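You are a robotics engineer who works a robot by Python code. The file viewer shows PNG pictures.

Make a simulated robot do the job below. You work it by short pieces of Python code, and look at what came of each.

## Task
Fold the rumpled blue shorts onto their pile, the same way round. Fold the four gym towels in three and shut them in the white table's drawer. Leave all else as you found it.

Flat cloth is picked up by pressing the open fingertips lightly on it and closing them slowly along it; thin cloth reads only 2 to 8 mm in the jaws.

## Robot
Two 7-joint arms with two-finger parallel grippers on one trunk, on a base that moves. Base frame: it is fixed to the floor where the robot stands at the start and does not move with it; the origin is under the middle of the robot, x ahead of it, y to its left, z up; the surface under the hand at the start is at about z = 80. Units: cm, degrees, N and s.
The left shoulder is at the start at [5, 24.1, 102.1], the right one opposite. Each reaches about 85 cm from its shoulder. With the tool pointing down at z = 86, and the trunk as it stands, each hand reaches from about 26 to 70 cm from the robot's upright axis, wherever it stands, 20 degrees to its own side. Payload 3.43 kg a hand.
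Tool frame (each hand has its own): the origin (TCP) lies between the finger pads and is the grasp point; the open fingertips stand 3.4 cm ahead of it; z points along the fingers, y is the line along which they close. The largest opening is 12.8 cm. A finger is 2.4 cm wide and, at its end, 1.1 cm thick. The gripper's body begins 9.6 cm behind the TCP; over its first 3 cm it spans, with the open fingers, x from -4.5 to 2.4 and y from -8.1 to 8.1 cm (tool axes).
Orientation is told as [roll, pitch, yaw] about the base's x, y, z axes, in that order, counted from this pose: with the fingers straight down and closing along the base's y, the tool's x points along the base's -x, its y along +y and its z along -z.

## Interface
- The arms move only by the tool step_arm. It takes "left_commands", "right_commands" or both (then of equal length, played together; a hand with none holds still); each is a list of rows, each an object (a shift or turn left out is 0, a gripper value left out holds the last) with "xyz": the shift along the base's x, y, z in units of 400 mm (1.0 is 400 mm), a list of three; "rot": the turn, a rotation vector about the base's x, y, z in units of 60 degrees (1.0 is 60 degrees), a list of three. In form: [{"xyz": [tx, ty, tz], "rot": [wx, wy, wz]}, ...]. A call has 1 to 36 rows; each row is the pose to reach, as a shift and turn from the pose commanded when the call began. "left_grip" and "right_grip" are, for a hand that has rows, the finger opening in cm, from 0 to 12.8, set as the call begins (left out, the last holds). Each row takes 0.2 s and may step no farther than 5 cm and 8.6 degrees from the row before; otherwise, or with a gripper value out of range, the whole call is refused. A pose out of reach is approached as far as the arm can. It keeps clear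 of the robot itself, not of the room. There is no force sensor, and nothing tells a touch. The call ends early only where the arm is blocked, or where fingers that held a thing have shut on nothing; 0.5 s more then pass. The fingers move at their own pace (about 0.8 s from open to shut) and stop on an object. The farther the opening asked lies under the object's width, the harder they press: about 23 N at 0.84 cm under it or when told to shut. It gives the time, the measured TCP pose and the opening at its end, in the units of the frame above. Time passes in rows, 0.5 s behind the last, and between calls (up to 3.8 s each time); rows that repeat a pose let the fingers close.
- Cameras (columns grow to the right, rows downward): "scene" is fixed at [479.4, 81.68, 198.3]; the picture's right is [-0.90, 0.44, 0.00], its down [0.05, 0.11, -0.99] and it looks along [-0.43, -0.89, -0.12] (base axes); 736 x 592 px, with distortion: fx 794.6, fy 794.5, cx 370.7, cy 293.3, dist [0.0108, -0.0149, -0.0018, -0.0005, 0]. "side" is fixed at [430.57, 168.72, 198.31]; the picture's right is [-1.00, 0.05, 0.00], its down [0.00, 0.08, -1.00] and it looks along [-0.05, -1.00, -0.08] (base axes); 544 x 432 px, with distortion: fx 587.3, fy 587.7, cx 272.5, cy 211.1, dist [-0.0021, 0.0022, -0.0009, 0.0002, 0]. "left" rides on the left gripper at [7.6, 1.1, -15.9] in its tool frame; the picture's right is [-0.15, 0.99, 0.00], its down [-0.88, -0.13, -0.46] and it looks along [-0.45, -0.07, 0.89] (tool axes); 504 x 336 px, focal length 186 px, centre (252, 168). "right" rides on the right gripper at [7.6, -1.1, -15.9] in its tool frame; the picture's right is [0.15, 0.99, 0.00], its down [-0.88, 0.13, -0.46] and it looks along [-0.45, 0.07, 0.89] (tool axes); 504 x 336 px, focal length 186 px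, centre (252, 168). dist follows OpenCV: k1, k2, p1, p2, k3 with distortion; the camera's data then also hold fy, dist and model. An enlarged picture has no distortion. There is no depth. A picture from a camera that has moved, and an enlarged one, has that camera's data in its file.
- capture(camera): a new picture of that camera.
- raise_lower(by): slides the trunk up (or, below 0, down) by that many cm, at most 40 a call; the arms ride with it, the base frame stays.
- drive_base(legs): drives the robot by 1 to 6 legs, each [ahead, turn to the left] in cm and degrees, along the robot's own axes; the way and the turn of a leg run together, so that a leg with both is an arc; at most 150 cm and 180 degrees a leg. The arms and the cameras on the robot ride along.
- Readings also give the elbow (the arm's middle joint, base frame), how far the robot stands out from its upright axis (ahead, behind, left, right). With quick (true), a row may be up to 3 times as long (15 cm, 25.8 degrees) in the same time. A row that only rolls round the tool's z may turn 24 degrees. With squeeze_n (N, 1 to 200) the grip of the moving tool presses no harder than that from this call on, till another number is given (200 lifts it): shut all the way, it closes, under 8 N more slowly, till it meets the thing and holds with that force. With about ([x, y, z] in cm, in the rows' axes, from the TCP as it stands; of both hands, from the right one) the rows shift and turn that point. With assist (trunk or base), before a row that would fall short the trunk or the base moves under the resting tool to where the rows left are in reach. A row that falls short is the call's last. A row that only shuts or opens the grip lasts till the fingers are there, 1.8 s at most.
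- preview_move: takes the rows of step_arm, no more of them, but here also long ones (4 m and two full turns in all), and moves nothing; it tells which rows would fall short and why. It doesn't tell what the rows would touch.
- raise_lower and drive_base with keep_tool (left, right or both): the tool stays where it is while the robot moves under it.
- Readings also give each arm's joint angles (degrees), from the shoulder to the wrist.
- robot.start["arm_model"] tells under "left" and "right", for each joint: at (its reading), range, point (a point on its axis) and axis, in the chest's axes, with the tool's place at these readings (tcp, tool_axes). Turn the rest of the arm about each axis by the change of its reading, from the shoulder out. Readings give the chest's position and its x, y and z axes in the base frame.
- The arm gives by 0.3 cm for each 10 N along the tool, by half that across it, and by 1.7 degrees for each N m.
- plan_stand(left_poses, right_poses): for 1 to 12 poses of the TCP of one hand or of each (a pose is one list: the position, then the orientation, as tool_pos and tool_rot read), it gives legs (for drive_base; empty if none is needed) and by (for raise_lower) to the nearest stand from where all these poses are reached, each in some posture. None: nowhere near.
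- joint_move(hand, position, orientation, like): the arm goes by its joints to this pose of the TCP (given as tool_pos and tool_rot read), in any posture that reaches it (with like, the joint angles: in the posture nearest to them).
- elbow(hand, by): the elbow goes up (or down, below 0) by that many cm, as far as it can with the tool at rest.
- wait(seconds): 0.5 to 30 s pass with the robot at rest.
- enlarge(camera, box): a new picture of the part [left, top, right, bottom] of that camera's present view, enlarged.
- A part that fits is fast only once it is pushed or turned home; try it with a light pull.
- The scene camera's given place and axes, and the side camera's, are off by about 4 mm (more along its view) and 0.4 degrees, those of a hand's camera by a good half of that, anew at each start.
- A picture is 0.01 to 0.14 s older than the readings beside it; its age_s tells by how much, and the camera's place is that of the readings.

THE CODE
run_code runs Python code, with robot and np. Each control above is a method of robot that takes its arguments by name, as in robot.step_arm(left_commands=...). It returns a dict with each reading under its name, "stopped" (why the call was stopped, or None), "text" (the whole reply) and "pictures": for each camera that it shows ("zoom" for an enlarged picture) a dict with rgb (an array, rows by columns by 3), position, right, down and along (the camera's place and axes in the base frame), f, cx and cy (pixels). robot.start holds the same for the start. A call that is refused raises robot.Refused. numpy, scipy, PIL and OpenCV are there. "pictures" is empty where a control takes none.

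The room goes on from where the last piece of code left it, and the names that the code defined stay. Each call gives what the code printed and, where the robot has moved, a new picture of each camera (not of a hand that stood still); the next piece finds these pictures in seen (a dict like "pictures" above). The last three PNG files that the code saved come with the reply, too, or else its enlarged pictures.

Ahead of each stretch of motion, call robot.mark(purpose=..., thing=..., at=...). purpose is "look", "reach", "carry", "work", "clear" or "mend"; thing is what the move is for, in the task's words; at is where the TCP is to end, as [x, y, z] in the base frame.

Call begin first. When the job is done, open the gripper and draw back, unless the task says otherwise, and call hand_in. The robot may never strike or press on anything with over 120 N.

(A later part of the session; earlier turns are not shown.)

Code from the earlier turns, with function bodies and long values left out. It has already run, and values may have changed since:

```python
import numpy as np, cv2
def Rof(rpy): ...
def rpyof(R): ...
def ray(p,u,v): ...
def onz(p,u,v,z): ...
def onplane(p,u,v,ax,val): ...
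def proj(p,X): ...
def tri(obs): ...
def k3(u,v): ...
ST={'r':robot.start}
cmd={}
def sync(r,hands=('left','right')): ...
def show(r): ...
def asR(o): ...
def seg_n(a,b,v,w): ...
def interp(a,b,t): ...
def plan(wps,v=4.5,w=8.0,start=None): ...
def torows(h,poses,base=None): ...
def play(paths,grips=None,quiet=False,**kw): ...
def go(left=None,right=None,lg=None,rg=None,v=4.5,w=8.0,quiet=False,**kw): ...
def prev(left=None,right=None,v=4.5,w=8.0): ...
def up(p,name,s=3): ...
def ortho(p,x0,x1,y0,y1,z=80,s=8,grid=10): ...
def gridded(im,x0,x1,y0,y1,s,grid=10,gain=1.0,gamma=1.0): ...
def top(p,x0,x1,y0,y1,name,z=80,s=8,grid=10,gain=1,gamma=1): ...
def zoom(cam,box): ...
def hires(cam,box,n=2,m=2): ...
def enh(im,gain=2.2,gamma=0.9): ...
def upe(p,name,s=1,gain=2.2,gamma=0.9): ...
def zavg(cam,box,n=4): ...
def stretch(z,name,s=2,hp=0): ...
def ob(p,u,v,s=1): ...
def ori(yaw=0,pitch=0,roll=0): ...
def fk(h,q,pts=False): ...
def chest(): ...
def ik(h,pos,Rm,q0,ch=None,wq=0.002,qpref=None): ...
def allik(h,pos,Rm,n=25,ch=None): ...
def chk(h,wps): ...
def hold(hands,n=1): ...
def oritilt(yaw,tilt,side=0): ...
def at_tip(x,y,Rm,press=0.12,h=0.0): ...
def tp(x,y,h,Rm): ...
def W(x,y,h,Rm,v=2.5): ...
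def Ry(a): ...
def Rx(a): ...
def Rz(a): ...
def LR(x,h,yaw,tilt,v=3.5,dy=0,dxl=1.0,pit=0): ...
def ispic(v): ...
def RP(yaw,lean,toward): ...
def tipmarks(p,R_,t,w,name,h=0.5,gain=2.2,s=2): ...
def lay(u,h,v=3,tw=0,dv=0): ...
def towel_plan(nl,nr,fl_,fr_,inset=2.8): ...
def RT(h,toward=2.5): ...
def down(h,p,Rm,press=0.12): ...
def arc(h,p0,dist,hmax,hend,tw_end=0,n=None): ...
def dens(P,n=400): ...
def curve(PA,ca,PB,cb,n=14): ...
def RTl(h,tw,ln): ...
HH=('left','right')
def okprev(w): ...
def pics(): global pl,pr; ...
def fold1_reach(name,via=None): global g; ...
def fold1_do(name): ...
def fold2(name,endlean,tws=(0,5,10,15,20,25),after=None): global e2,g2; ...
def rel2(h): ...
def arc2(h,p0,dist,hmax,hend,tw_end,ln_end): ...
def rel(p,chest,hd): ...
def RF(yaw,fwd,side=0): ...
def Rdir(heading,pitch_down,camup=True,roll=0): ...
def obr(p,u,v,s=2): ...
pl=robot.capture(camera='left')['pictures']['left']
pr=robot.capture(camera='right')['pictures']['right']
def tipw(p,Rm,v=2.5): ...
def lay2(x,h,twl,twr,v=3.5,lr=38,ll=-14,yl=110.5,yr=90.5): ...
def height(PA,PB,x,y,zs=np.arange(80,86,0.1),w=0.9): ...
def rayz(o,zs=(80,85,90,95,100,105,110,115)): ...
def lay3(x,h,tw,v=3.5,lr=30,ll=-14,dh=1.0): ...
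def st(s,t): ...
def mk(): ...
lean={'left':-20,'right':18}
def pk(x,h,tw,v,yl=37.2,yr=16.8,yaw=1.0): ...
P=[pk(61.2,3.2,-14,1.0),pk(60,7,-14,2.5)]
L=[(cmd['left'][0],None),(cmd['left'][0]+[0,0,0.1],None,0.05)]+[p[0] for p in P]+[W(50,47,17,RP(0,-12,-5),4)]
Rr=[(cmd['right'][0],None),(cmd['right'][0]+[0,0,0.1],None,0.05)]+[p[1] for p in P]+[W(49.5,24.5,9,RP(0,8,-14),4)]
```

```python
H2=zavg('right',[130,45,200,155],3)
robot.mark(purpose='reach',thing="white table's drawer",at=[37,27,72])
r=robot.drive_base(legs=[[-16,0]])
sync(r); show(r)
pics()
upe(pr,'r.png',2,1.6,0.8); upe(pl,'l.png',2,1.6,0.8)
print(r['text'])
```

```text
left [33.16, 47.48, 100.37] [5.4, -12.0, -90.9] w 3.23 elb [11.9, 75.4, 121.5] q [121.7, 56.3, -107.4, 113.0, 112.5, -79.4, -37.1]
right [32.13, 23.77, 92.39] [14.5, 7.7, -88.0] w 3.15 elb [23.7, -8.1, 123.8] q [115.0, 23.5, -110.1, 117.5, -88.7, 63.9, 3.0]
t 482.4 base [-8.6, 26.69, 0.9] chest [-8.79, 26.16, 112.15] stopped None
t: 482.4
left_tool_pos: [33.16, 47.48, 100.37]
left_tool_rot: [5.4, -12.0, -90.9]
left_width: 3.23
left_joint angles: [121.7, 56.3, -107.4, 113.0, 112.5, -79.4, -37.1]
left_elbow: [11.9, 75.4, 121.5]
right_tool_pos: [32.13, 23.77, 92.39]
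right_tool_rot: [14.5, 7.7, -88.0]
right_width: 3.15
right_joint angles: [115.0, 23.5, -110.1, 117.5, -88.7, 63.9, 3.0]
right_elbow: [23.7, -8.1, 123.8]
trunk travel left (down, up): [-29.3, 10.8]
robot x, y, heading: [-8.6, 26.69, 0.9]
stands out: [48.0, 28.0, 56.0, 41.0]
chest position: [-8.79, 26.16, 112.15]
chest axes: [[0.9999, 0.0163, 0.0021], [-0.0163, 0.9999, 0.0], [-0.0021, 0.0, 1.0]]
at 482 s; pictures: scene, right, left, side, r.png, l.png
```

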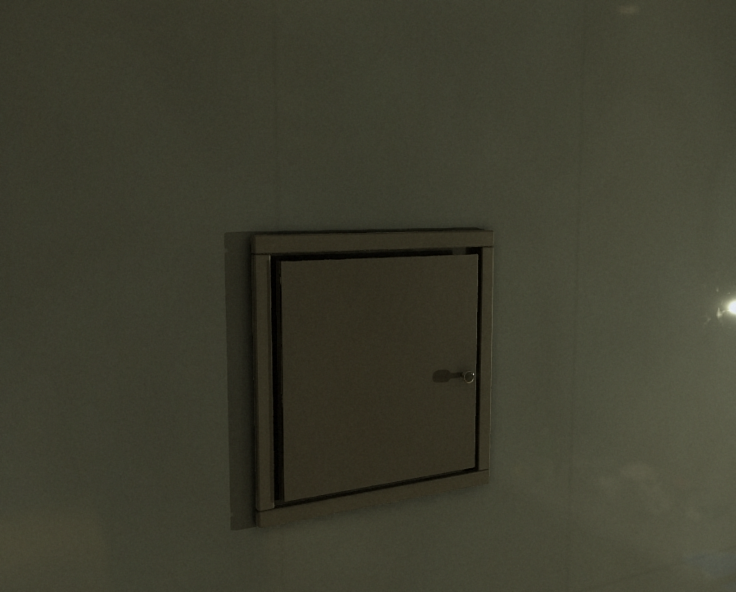

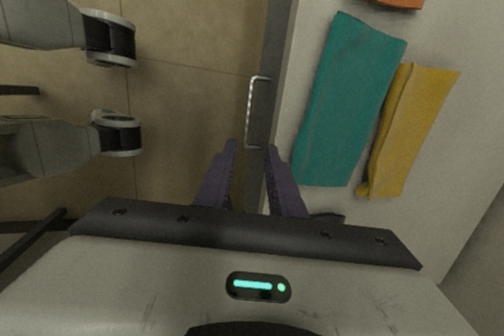

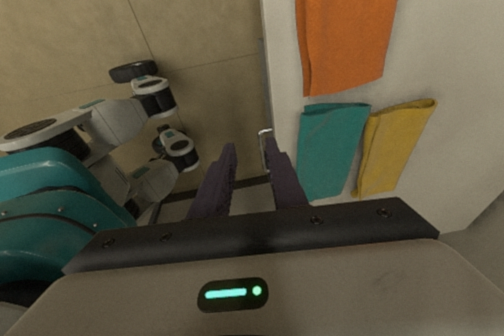

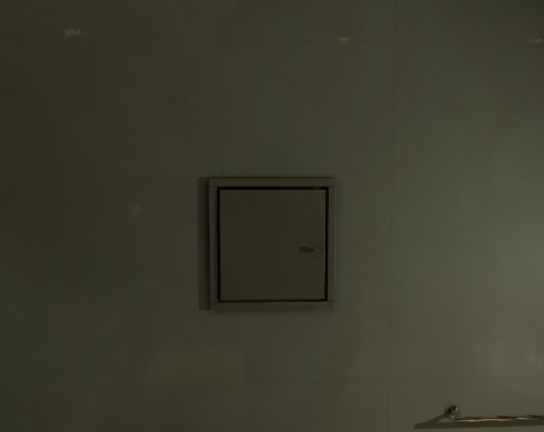

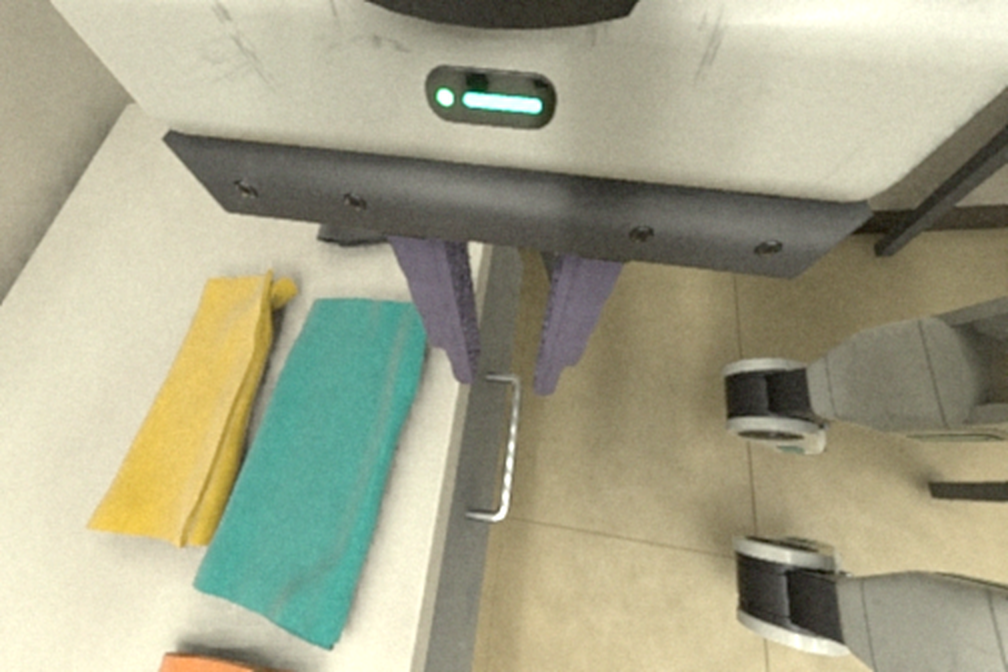

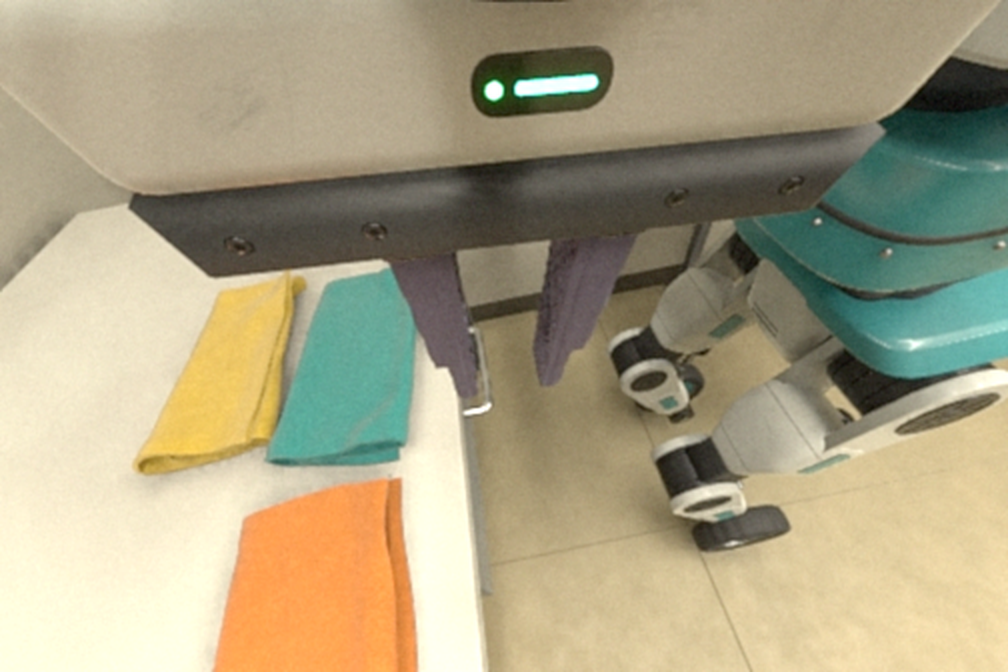

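```python
H3=zavg('right',[215,60,305,160],3)
upe(H3,'r.png',1.5,1.8,0.8); upe(H2,'l.png',1.5,1.6,0.8)
upe(zavg('right',[335,150,425,215],3),'z.png',1.5,1.6,0.9)
print(tri([ob(pr,760,398,2),ob(pl,640,350,2)]), tri([ob(pr,770,590,2),ob(pl,690,460,2)]))
```

```text
(array([ 6.22, 14.85, 46.62]), [3.43, 2.01]) (array([ 6.92, 39.11, 47.51]), [5.05, 2.95])
at 482 s; pictures: r.png, l.png, z.png
```

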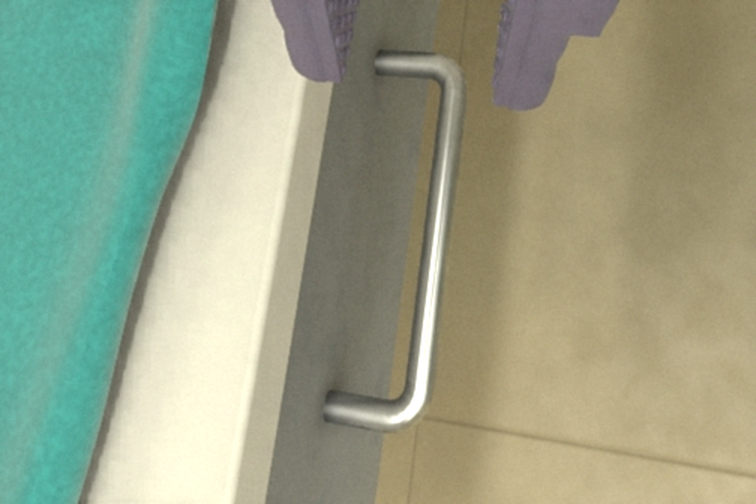

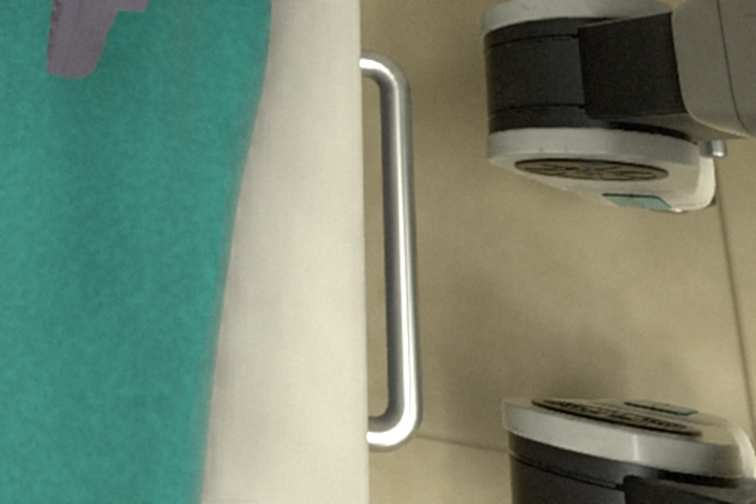

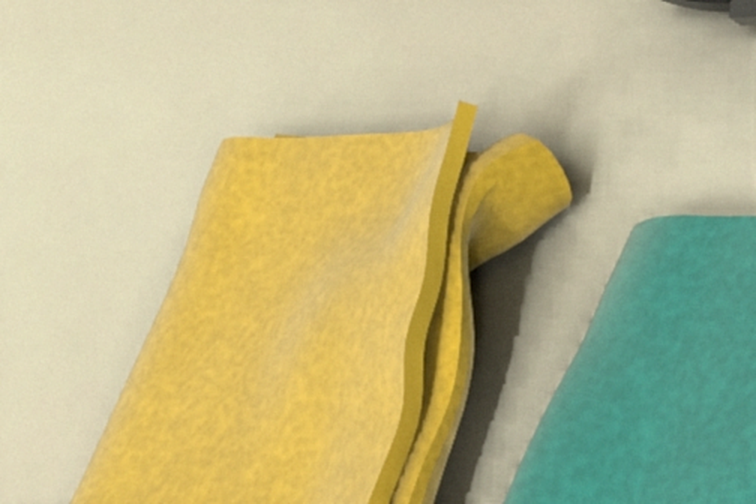

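```python
a,_=tri([ob(H3,448,72,1.5),ob(H2,390,72,1.5)]); b,e=tri([ob(H3,408,409,1.5),ob(H2,398,430,1.5)]); print(a,_,b,e)
print('bar mid',tri([ob(H3,436,240,1.5),ob(H2,400,250,1.5)]))
for nm,o in dict(p1=ob(H3,380,62,1.5),p2=ob(H3,328,405,1.5)).items(): print(nm,onz(*o,a[2]))
print('table edge top',onz(*ob(H3,280,220,1.5),80),onz(*ob(H3,238,470,1.5),80), onz(*ob(H2,364,250,1.5),80))
def onx(p,u,v,x):
    o,d=ray(p,u,v); return o+d*(x-o[0])/d[0]
print('table edge bottom',onx(*ob(H3,312,220,1.5),39.9))
print('front bottom',onx(*ob(H3,410,220,1.5),41))
print(pr['position'])
```

```text
[37.42 20.56 70.23] [1.17, 1.18] [37.24 33.78 69.95] [1.38, 1.44]
bar mid (array([37.07, 27.47, 69.82]), [1.67, 1.72])
p1 [40.54 20.29 70.23]
p2 [40.39 34.08 70.23]
table edge top [39.51 27.88 80.  ] [39.36 34.96 80.  ] [39.71 28.19 80.  ]
table edge bottom [39.9  27.58 76.4 ]
front bottom [41.   26.16 60.6 ]
[ 26.9   29.11 108.39]
at 482 s; pictures: none, as the robot has not moved
```

```python
bar=np.array([37.25,27.2,70.0]); ud=np.array([np.cos(np.radians(0.8)),np.sin(np.radians(0.8)),0])
def HB(pull,tw,back=0,v=2.5):
    Rm=RP(0.8,0,tw); return (bar-pull*ud-(1.5+back)*Rm[:,2],Rm,v)
Rr=[HB(0,-22,12,3.5),HB(0,-22,4,2.5)]
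full=Rr+[HB(0,-22,0,1.5),HB(5,-20),HB(14,-8),HB(23,2)]
rr=prev(right=full)
if 'every row' in rr['text']:
    go(right=Rr,rg=2.7)
    pics()
    tipmarks
    upe(zavg('right',[190,90,320,200],2),'r.png',1.5,1.8,0.8)
    upe(zavg('left',[200,100,310,200],2),'l.png',1.5,1.8,0.8)
```

```text
every row is in reach
left [33.33, 47.49, 100.29] [5.1, -12.0, -90.9] w 3.23 elb [11.9, 75.3, 121.5] q [121.6, 56.3, -107.4, 112.9, 112.6, -79.4, -37.2]
right [35.36, 27.21, 74.96] [21.8, -0.2, -89.2] w 2.66 elb [27.8, 2.9, 114.6] q [96.6, 2.5, -126.0, 101.2, -115.4, 59.2, 20.9]
t 484.2 base [-8.58, 26.69, 0.9] chest [-8.61, 26.17, 112.19] stopped None
at 484 s; pictures: scene, right, side, r.png, l.png
```

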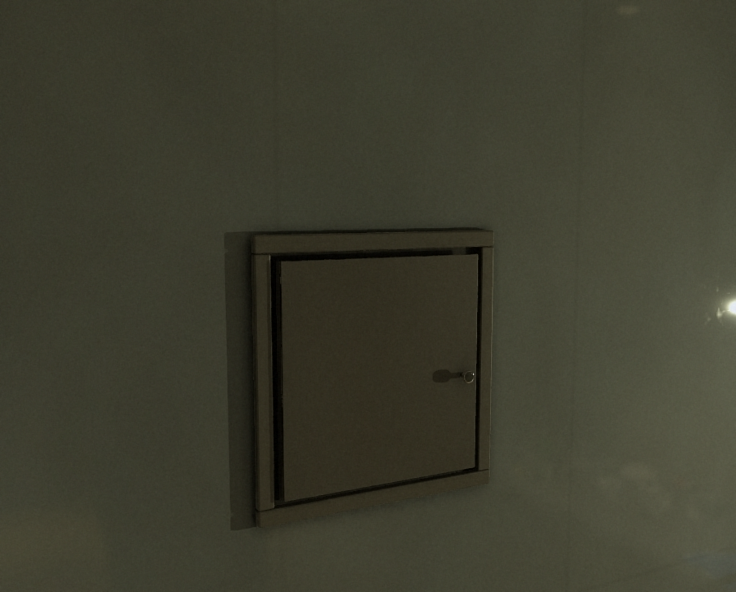

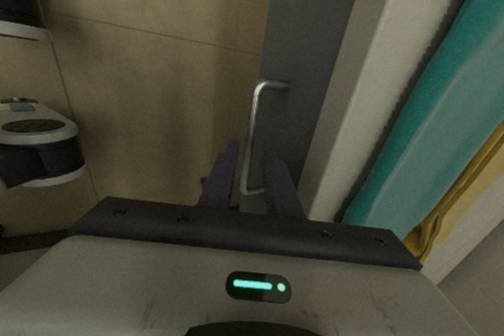

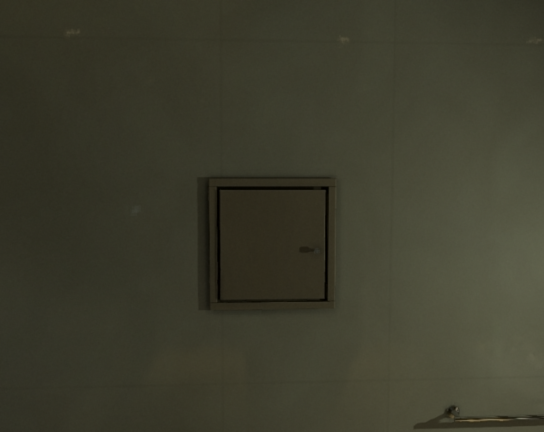

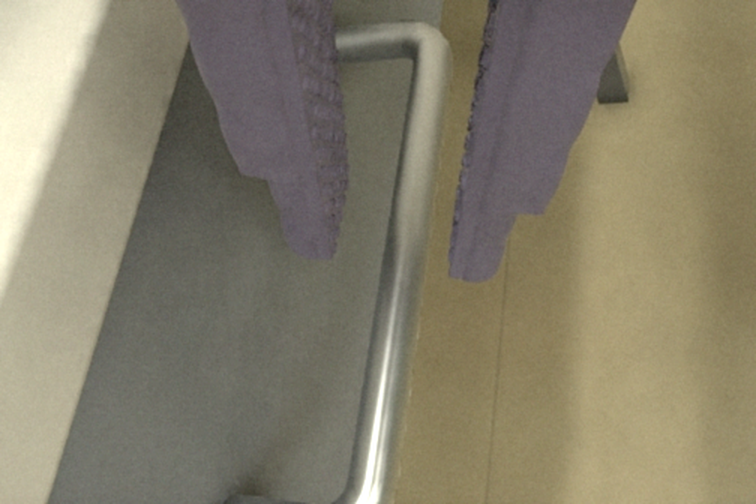

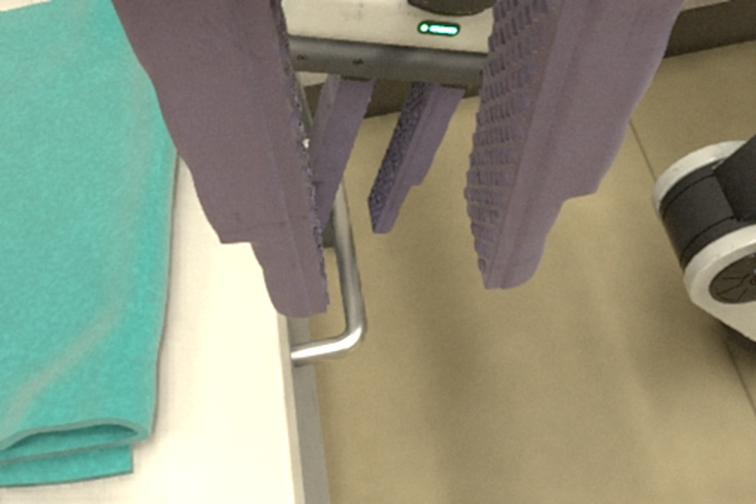

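```python
bar=bar+np.array([-0.1,0,0])
go(right=[HB(0,-22,0,1.5)],quiet=True)
if not ST['bad']:
    r=play(hold(['right'],1),{'right':0},squeeze_n=200)
    if 0.6<r['right_width']<1.6:
        robot.mark(purpose='work',thing="white table's drawer",at=list(HB(23,2)[0]))
        r=go(right=[HB(0.9,-22,0,0.5)])
        lag=(np.array(r['right_tool_pos'])-cmd['right'][0]); print('lag',lag)
        if abs(lag[0])<0.4:
            r=go(right=[HB(5,-20,0,1.5),HB(14,-9,0,2.2),HB(21,0,0,2.0),HB(23,2,0,1.0)])
            print('lag',np.array(r['right_tool_pos'])-cmd['right'][0])
pics(); upe(pl,'l.png',2,1.8,0.8); upe(pr,'r.png',2,1.8,0.8)
```

```text
left [33.33, 47.49, 100.28] [5.1, -12.0, -90.9] w 3.23 elb [11.9, 75.3, 121.5] q [121.6, 56.3, -107.4, 112.9, 112.6, -79.4, -37.2]
right [36.66, 27.16, 71.25] [21.8, -0.3, -88.8] w 1.18 elb [27.8, 3.5, 111.8] q [91.6, 1.3, -128.4, 94.9, -118.3, 56.4, 19.2]
t 485.9 base [-8.58, 26.69, 0.9] chest [-8.61, 26.17, 112.19] stopped None
left [33.36, 47.49, 100.27] [5.1, -12.0, -90.9] w 3.23 elb [11.9, 75.3, 121.5] q [121.6, 56.3, -107.4, 112.9, 112.6, -79.4, -37.2]
right [36.01, 27.14, 71.25] [21.9, -0.3, -88.8] w 1.18 elb [27.8, 3.5, 111.8] q [91.6, 1.3, -128.4, 96.3, -119.2, 57.0, 20.7]
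t 486.7 base [-8.58, 26.69, 0.9] chest [-8.57, 26.16, 112.19] stopped None
lag [ 0.32 -0.04 -0.14]
left [33.32, 47.47, 100.26] [5.1, -12.0, -90.9] w 3.23 elb [11.9, 75.3, 121.5] q [121.6, 56.2, -107.4, 112.9, 112.6, -79.4, -37.2]
right [14.44, 26.71, 71.46] [-1.6, -0.6, -88.5] w 1.18 elb [27.7, 4.2, 110.1] q [88.2, 0.2, -123.8, 117.0, -106.7, 60.9, 30.7]
t 489.6 base [-8.58, 26.69, 0.9] chest [-8.6, 26.15, 112.16] stopped None
lag [ 0.24 -0.17 -0.04]
at 490 s; pictures: scene, right, side, l.png, r.png
```

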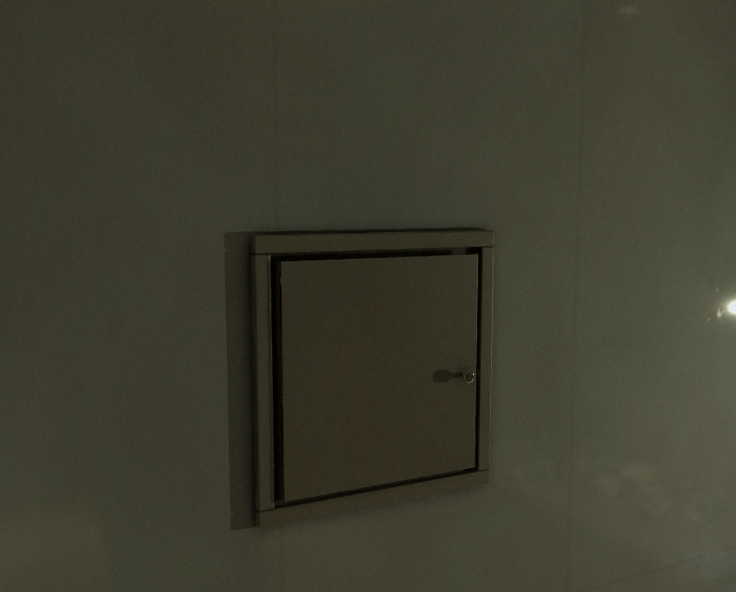

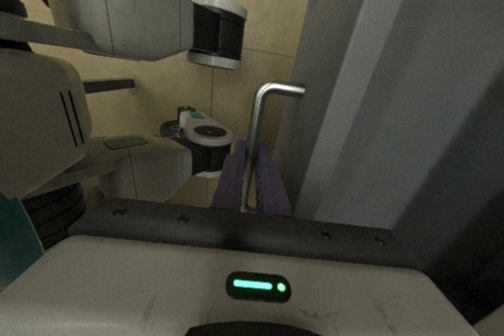

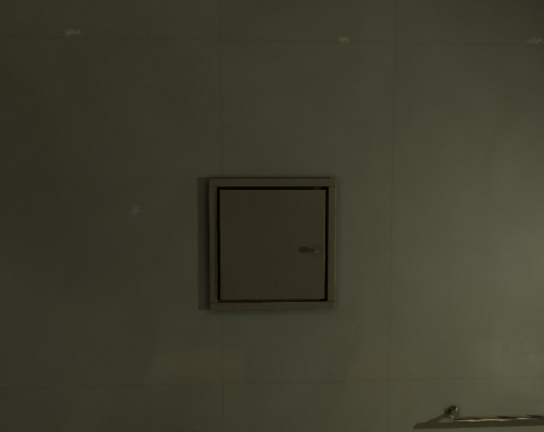

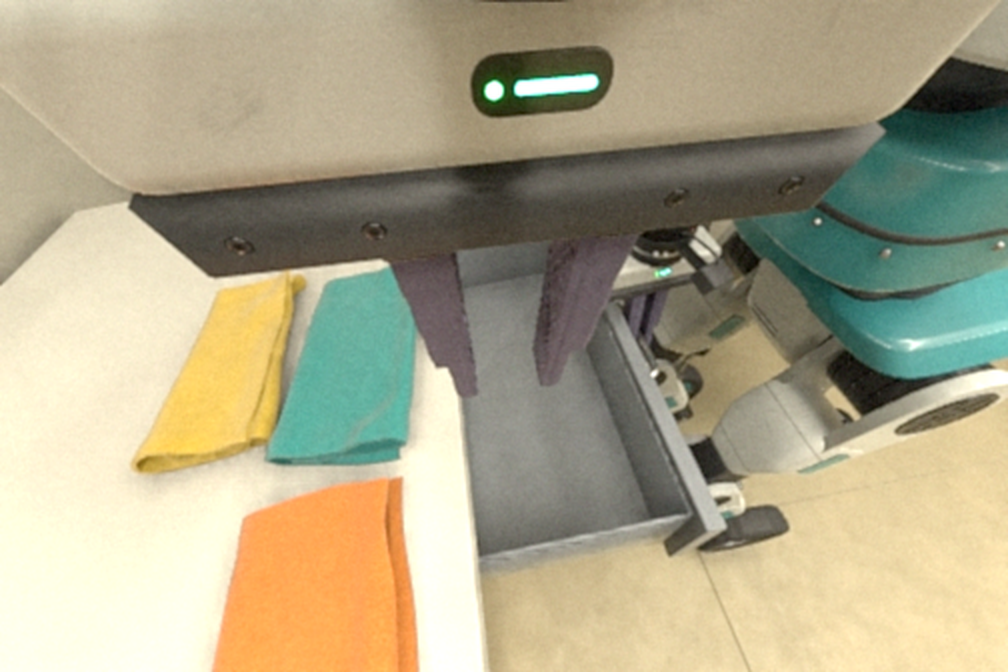

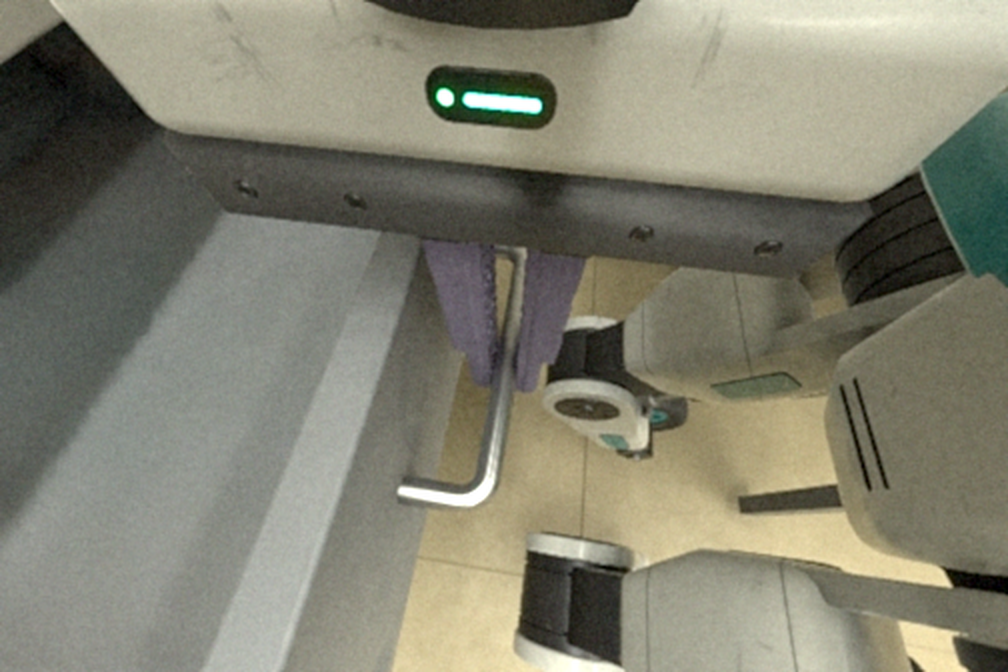

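```python
D1=zavg('left',[130,40,290,220],3); upe(D1,'l.png',2,1.8,0.8)
D2=zavg('right',[252,0,504,260],3); upe(D2,'r.png',2,3,0.7)
print(pl['position'],pr['position'])
```

```text
[ 33.26  58.27 114.17] [13.59 34.46 87.31]
at 490 s; pictures: l.png, r.png
```

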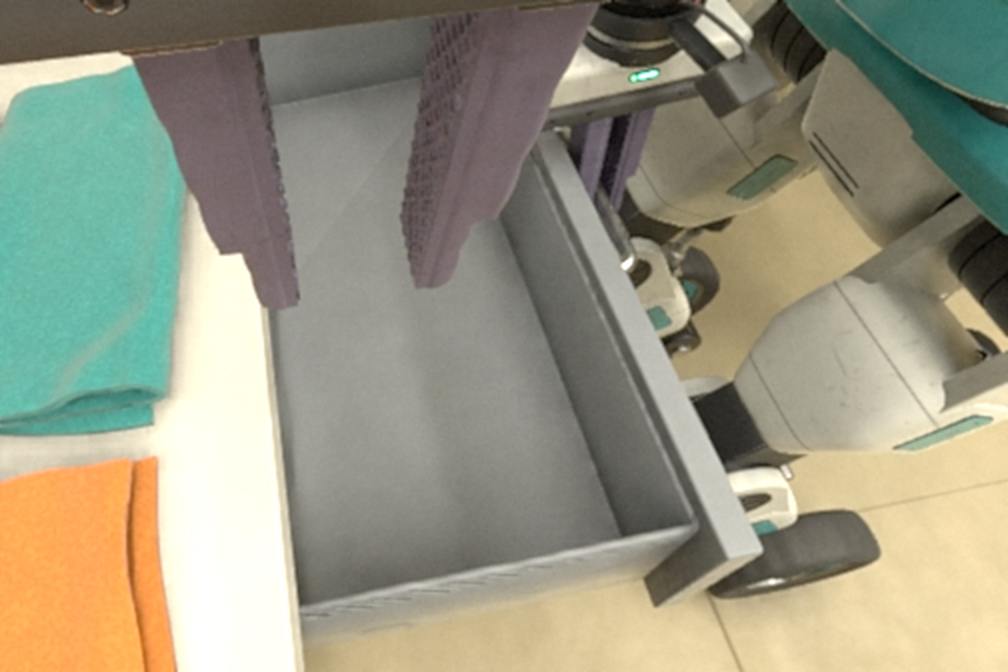

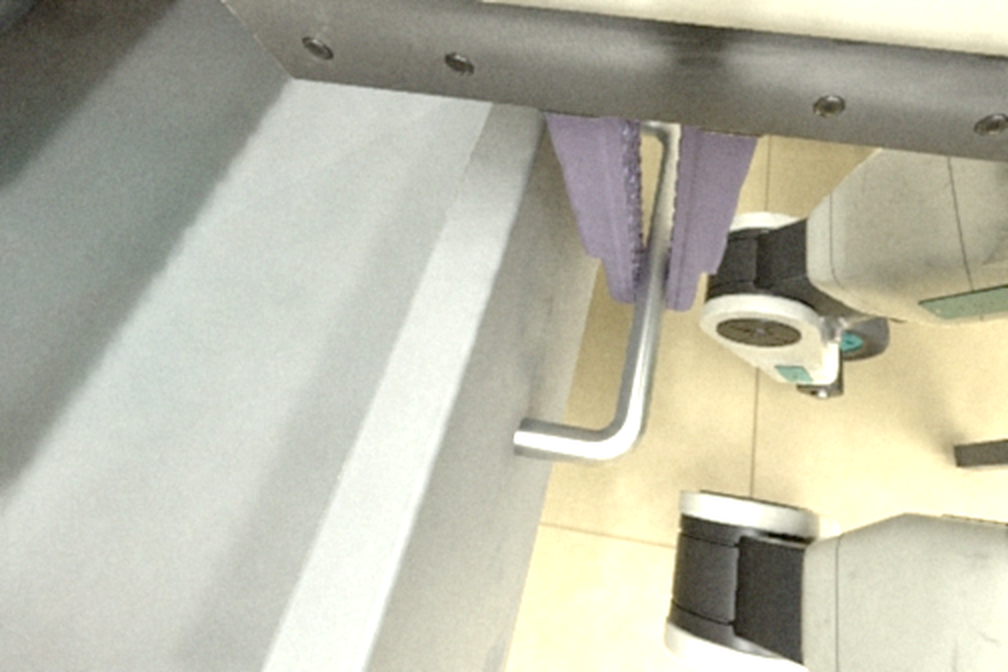

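```python
def ony(p,u,v,y):
    o,d=ray(p,u,v); return o+d*(y-o[1])/d[1]
print('front top outer',onx(*ob(D1,762,550,2),17.5),'inner',onx(*ob(D1,727,562,2),19.3))
print('front top outer by z',onz(*ob(D1,762,550,2),76.3),onz(*ob(D1,727,562,2),76.3))
print('front bottom',onx(*ob(D1,655,606,2),19.3),onx(*ob(D1,645,583,2),19.3))
for x in (19.8,20.3): print('wall top corner',onx(*ob(D1,692,524,2),x),'floor/front line',onx(*ob(D1,622,535,2),x),onx(*ob(D1,500,222,2),x))
for z in (63,64,65,66): print(z,'right wall foot',onz(*ob(D1,350,90,2),z))
print('panel top edge from right cam',onx(*ob(D2,440,420,2),17.7),onx(*ob(D2,358,420,2),19.5))
```

```text
front top outer [17.5  53.53 76.84] inner [19.3  53.77 76.99]
front top outer by z [17.27 53.46 76.3 ] [19.04 53.68 76.3 ]
front bottom [19.3  53.66 62.9 ] [19.3  52.33 62.56]
wall top corner [19.8  51.85 76.1 ] floor/front line [19.8  49.56 63.16] [19.8  21.68 60.14]
wall top corner [20.3  52.08 77.51] floor/front line [20.3  49.88 65.05] [20.3  23.04 62.15]
63 right wall foot [31.06  3.45 63.  ]
64 right wall foot [31.11  4.52 64.  ]
65 right wall foot [31.15  5.59 65.  ]
66 right wall foot [31.19  6.67 66.  ]
panel top edge from right cam [17.7  33.95 76.81] [19.5  34.23 76.46]
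at 490 s; pictures: none, as the robot has not moved
```

```python
T=towel_plan((44.2,42.6),(41.7,16.8),(58.1,41.8),(56.8,16.7)); T['yaw']=4.0
lean={'left':-8,'right':8}
g={'left':T['nl']+2.5*T['u'],'right':T['nr']+2.5*T['u']}; print(g)
robot.mark(purpose='clear',thing="white table's drawer",at=[15,27,85])
go(right=[(cmd['right'][0]+[0.2,0,0],None,0.1),(cmd['right'][0]+[0,0,5],RP(0.8,0,-2),2.5),(np.array([15.5,26,84.5]),RP(1,2,-3),4)],rg=2.4,quiet=True)
wps={'right':[W(30,21,6,RT('right',-6),4.5),W(*g['right'],6,RT('right',-7),3.5)],'left':[W(40,43,12,RT('left',-6),4.5),W(*g['left'],6,RT('left',-7),3.5)]}
if not ST['bad'] and okprev(wps):
    robot.mark(purpose='reach',thing='folded teal gym towel',at=list(wps['left'][-1][0]))
    go(left=wps['left'],right=wps['right'],lg=6.4,rg=6.4)
    pics()
    top(pl,30,76,8,52,'l.png',z=81.2,s=14,grid=5,gain=1.6)
    top(pr,30,76,8,52,'r.png',z=81.2,s=14,grid=5,gain=1.6)
    upe(zavg('left',[190,70,370,190],2),'z.png',1.5,1.8,0.8)
```

```text
{'left': array([46.61, 39.72]), 'right': array([44.29, 19.52])}
every row is in reach
left [46.32, 40.15, 89.24] [6.7, -7.8, -87.0] w 6.42 elb [23.0, 64.4, 118.4] q [104.3, 29.5, -111.2, 84.2, 103.4, -67.4, -36.4]
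right [44.02, 18.97, 89.25] [7.0, 8.0, -84.8] w 6.38 elb [25.2, -9.3, 117.3] q [101.3, 26.1, -105.6, 88.1, -80.7, 69.4, -33.8]
t 494.1 base [-8.58, 26.69, 0.9] chest [-8.63, 26.17, 112.19] stopped None
at 494 s; pictures: scene, right, left, side, l.png, r.png, z.png
```

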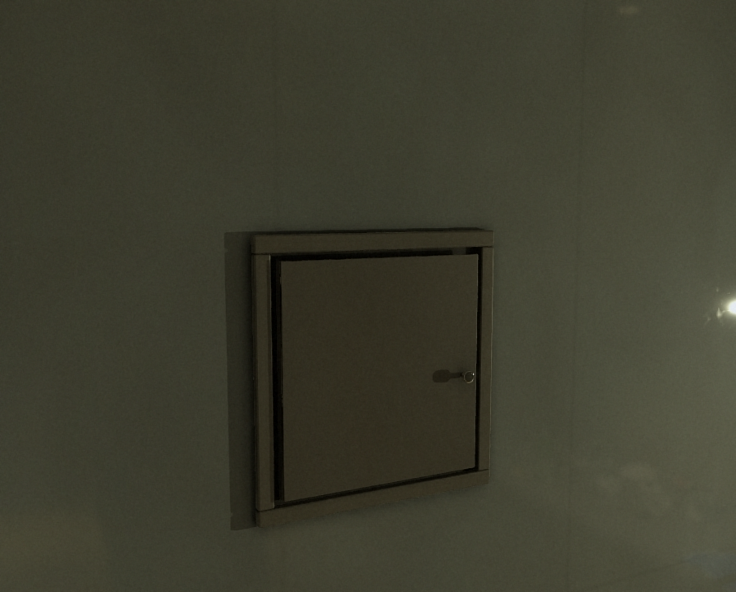

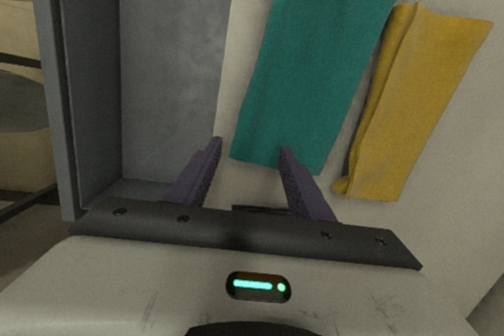

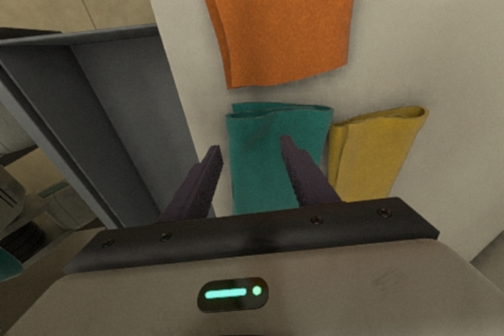

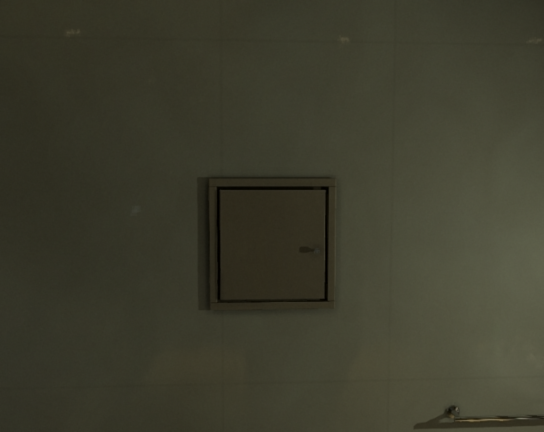

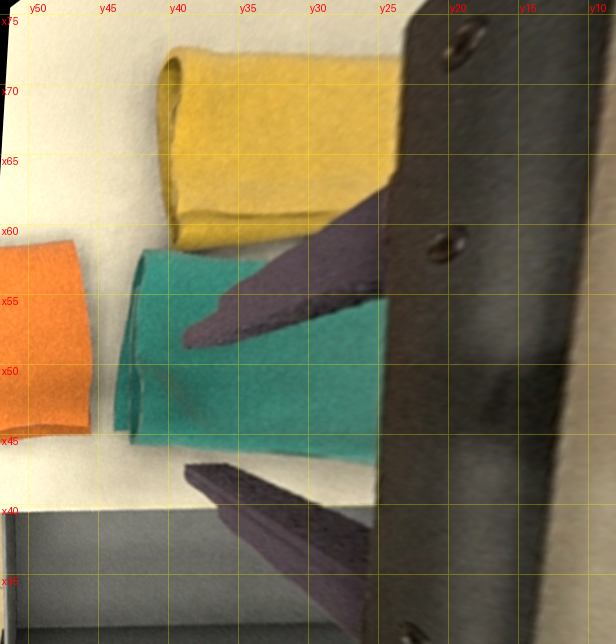

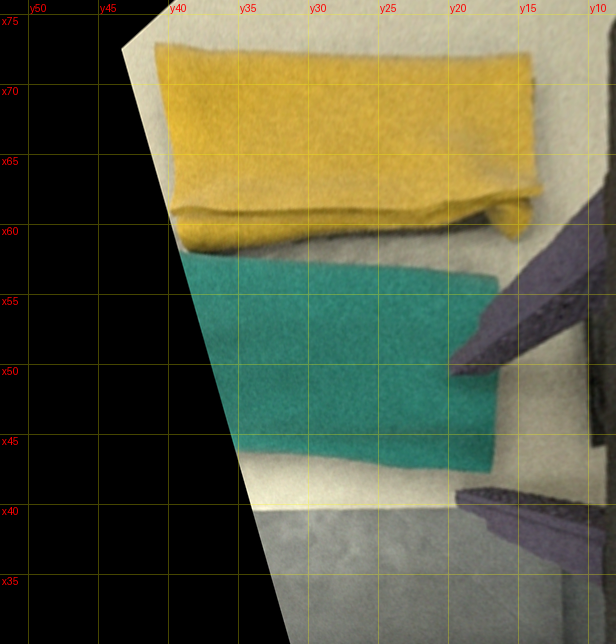

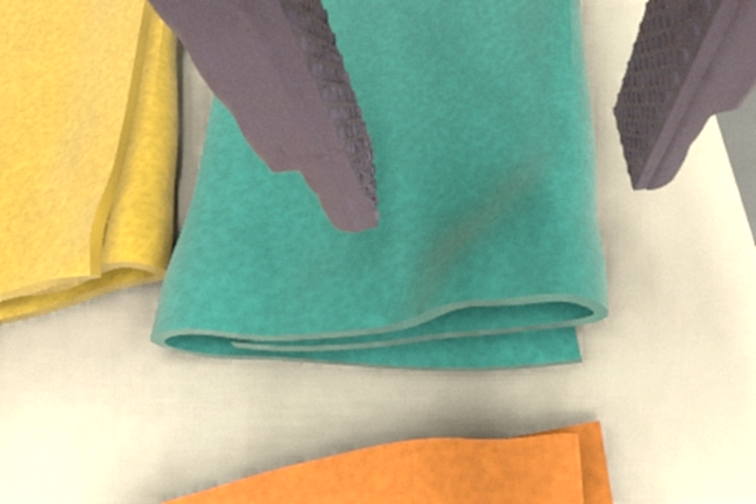

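```python
Dr=zavg('right',[40,130,240,240],3); upe(Dr,'r.png',2,2.6,0.7)
Dl=zavg('left',[0,10,210,240],3); upe(Dl,'l.png',2,2.6,0.7)
print(pl['position'],pr['position'])
```

```text
[ 45.13  49.83 103.89] [ 40.51  24.03 105.82]
at 494 s; pictures: r.png, l.png
```

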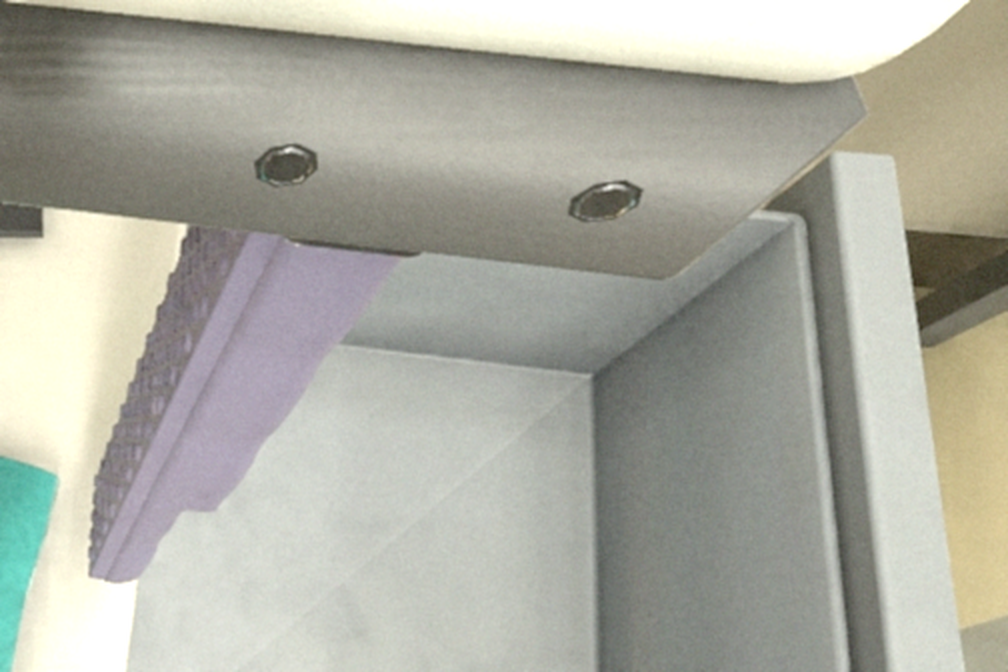

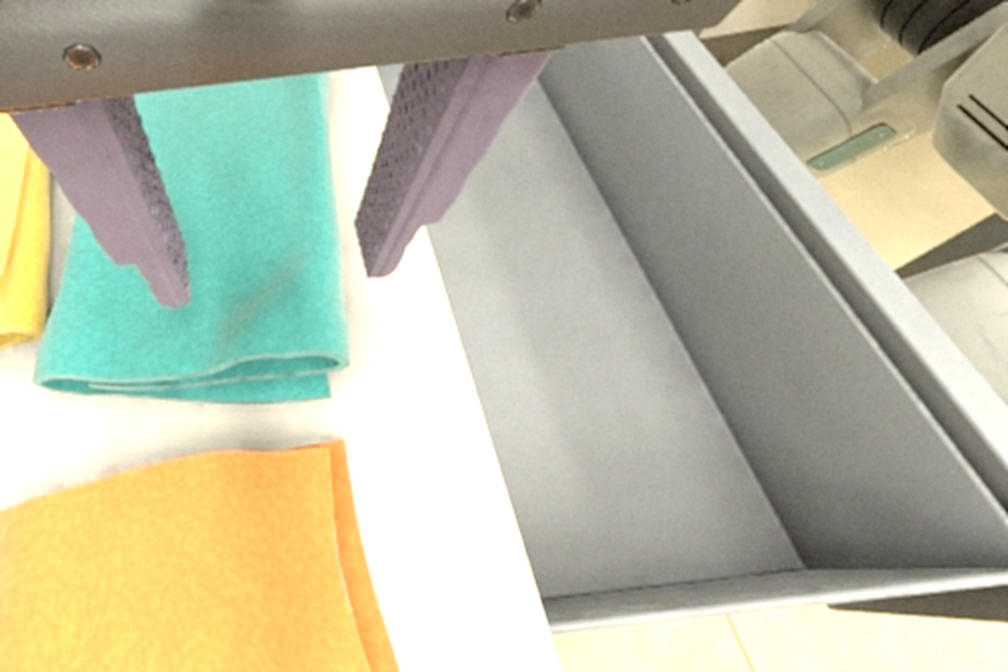

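```python
for z in (62.5,63,63.5,64,64.5):
    print(z,'Rcorner',onz(*ob(Dr,593,376,2),z),'Rfoot',onz(*ob(Dr,345,346,2),z),'D1 foot',onz(*ob(D1,350,90,2),z),'Lcorner',onz(*ob(Dl,806,567,2),z))
print('panel',onz(*ob(Dr,833,153,2),76.8),onz(*ob(Dr,893,156,2),76.8),'wall top',onx(*ob(Dr,792,222,2),20.3))
```

```text
62.5 Rcorner [20.73  2.57 62.5 ] Rfoot [31.45  2.74 62.5 ] D1 foot [31.04  2.92 62.5 ] Lcorner [19.63 51.53 62.5 ]
63 Rcorner [20.96  2.82 63.  ] Rfoot [31.55  2.98 63.  ] D1 foot [31.06  3.45 63.  ] Lcorner [19.94 51.51 63.  ]
63.5 Rcorner [21.19  3.06 63.5 ] Rfoot [31.66  3.23 63.5 ] D1 foot [31.08  3.99 63.5 ] Lcorner [20.25 51.49 63.5 ]
64 Rcorner [21.42  3.31 64.  ] Rfoot [31.76  3.48 64.  ] D1 foot [31.11  4.52 64.  ] Lcorner [20.56 51.47 64.  ]
64.5 Rcorner [21.65  3.56 64.5 ] Rfoot [31.87  3.72 64.5 ] D1 foot [31.13  5.06 64.5 ] Lcorner [20.87 51.45 64.5 ]
panel [20.36  0.72 76.8 ] [18.72  0.63 76.8 ] wall top [20.3   1.98 74.73]
at 494 s; pictures: none, as the robot has not moved
```

```python
g={'left':np.array([46.3,39.9]),'right':np.array([44.9,19.6])}
wps={h:[W(*g[h],2.5,RT(h,-6),2.2),(at_tip(*g[h],RT(h,-6))+[0,0,0.3],RT(h,-6),1.2)] for h in HH}
go(left=wps['left'],right=wps['right'],lg=5.8,rg=6.4,quiet=True)
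if not ST['bad']:
    r=play(hold(HH,1),{'left':0,'right':0},squeeze_n=30)
    upe(zavg('left',[190,80,370,200],2),'l.png',1.5,1.8,0.8)
    upe(zavg('right',[180,90,360,210],2),'r.png',1.5,1.8,0.8)
```

```text
left [46.13, 40.29, 84.12] [6.6, -8.2, -87.1] w 1.06 elb [23.5, 64.3, 116.0] q [99.8, 29.0, -113.9, 83.7, 100.7, -61.8, -36.3]
right [44.76, 19.24, 84.17] [6.7, 8.2, -84.9] w 1.06 elb [25.9, -8.3, 114.9] q [96.9, 24.0, -108.9, 84.5, -82.5, 64.2, -35.2]
t 497.6 base [-8.58, 26.69, 0.9] chest [-8.74, 26.16, 112.06] stopped None
at 498 s; pictures: scene, right, left, side, l.png, r.png
```

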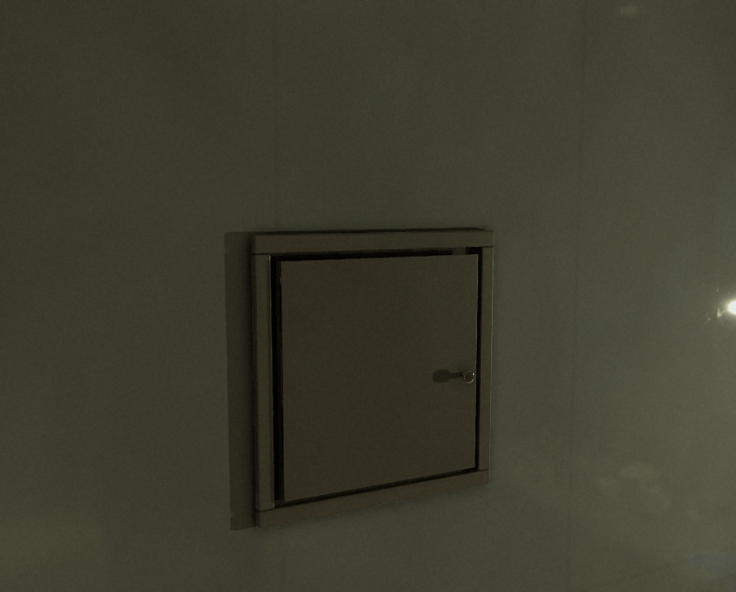

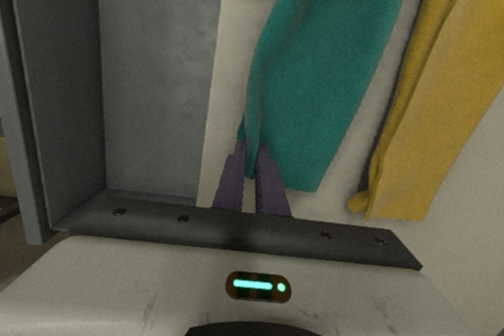

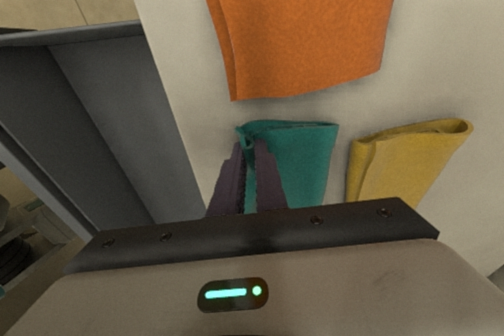

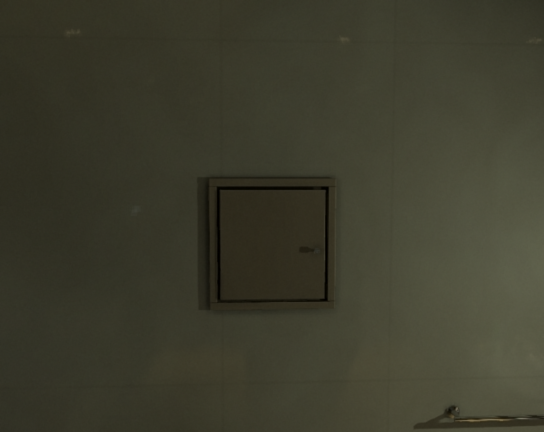

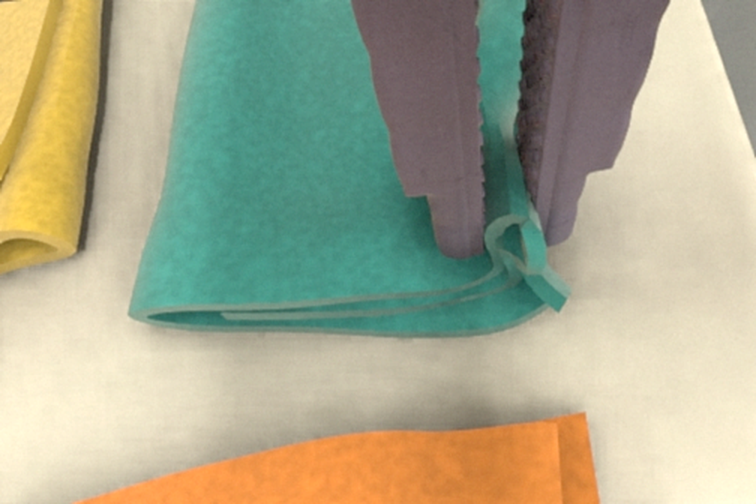

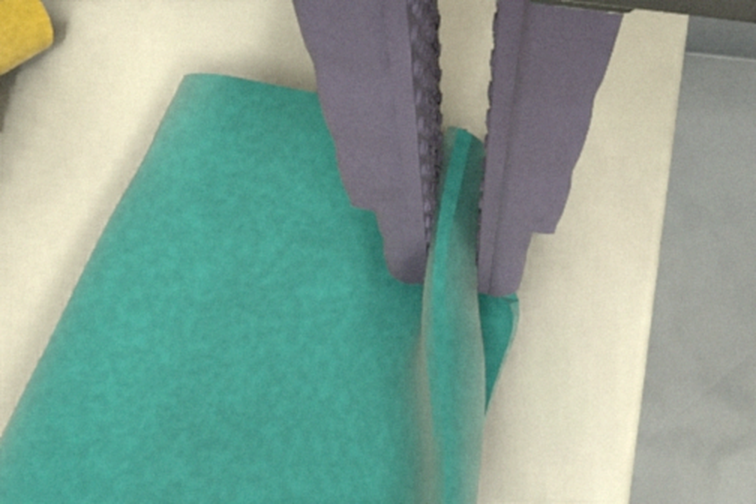

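```python
wps={h:[W(*(g[h]+0.5*T['u']),3,RT(h,-5),1.8),W(*(g[h]+1.5*T['u']),9,RT(h,-3),3),W(44.5,27.3+(10.2 if h=='left' else -10.2)+1,13.5,RP(1.5,lean[h],-1),3.0)] for h in HH}
print(np.linalg.norm(g['left']-g['right']))
if okprev(wps):
    robot.mark(purpose='carry',thing='folded teal gym towel',at=[27,37.5,69.7])
    go(left=wps['left'],right=wps['right'],squeeze_n=200)
    pics()
    upe(zavg('left',[190,70,340,200],2),'l.png',1.5,1.8,0.8)
    upe(zavg('right',[170,0,350,200],2),'r.png',1.5,1.8,0.8)
```

```text
20.348218595248085
every row is in reach
left [44.6, 39.02, 96.8] [0.8, -8.2, -88.7] w 0.91 elb [22.6, 63.3, 121.5] q [110.4, 27.2, -107.2, 79.3, 114.0, -79.6, -41.5]
right [44.57, 17.68, 96.83] [1.1, 8.0, -88.2] w 0.91 elb [24.8, -8.6, 120.1] q [106.9, 24.7, -101.2, 78.9, -70.1, 82.2, -38.6]
t 499.5 base [-8.59, 26.69, 0.9] chest [-8.6, 26.17, 112.08] stopped None
at 501 s; pictures: scene, right, left, side, l.png, r.png
```

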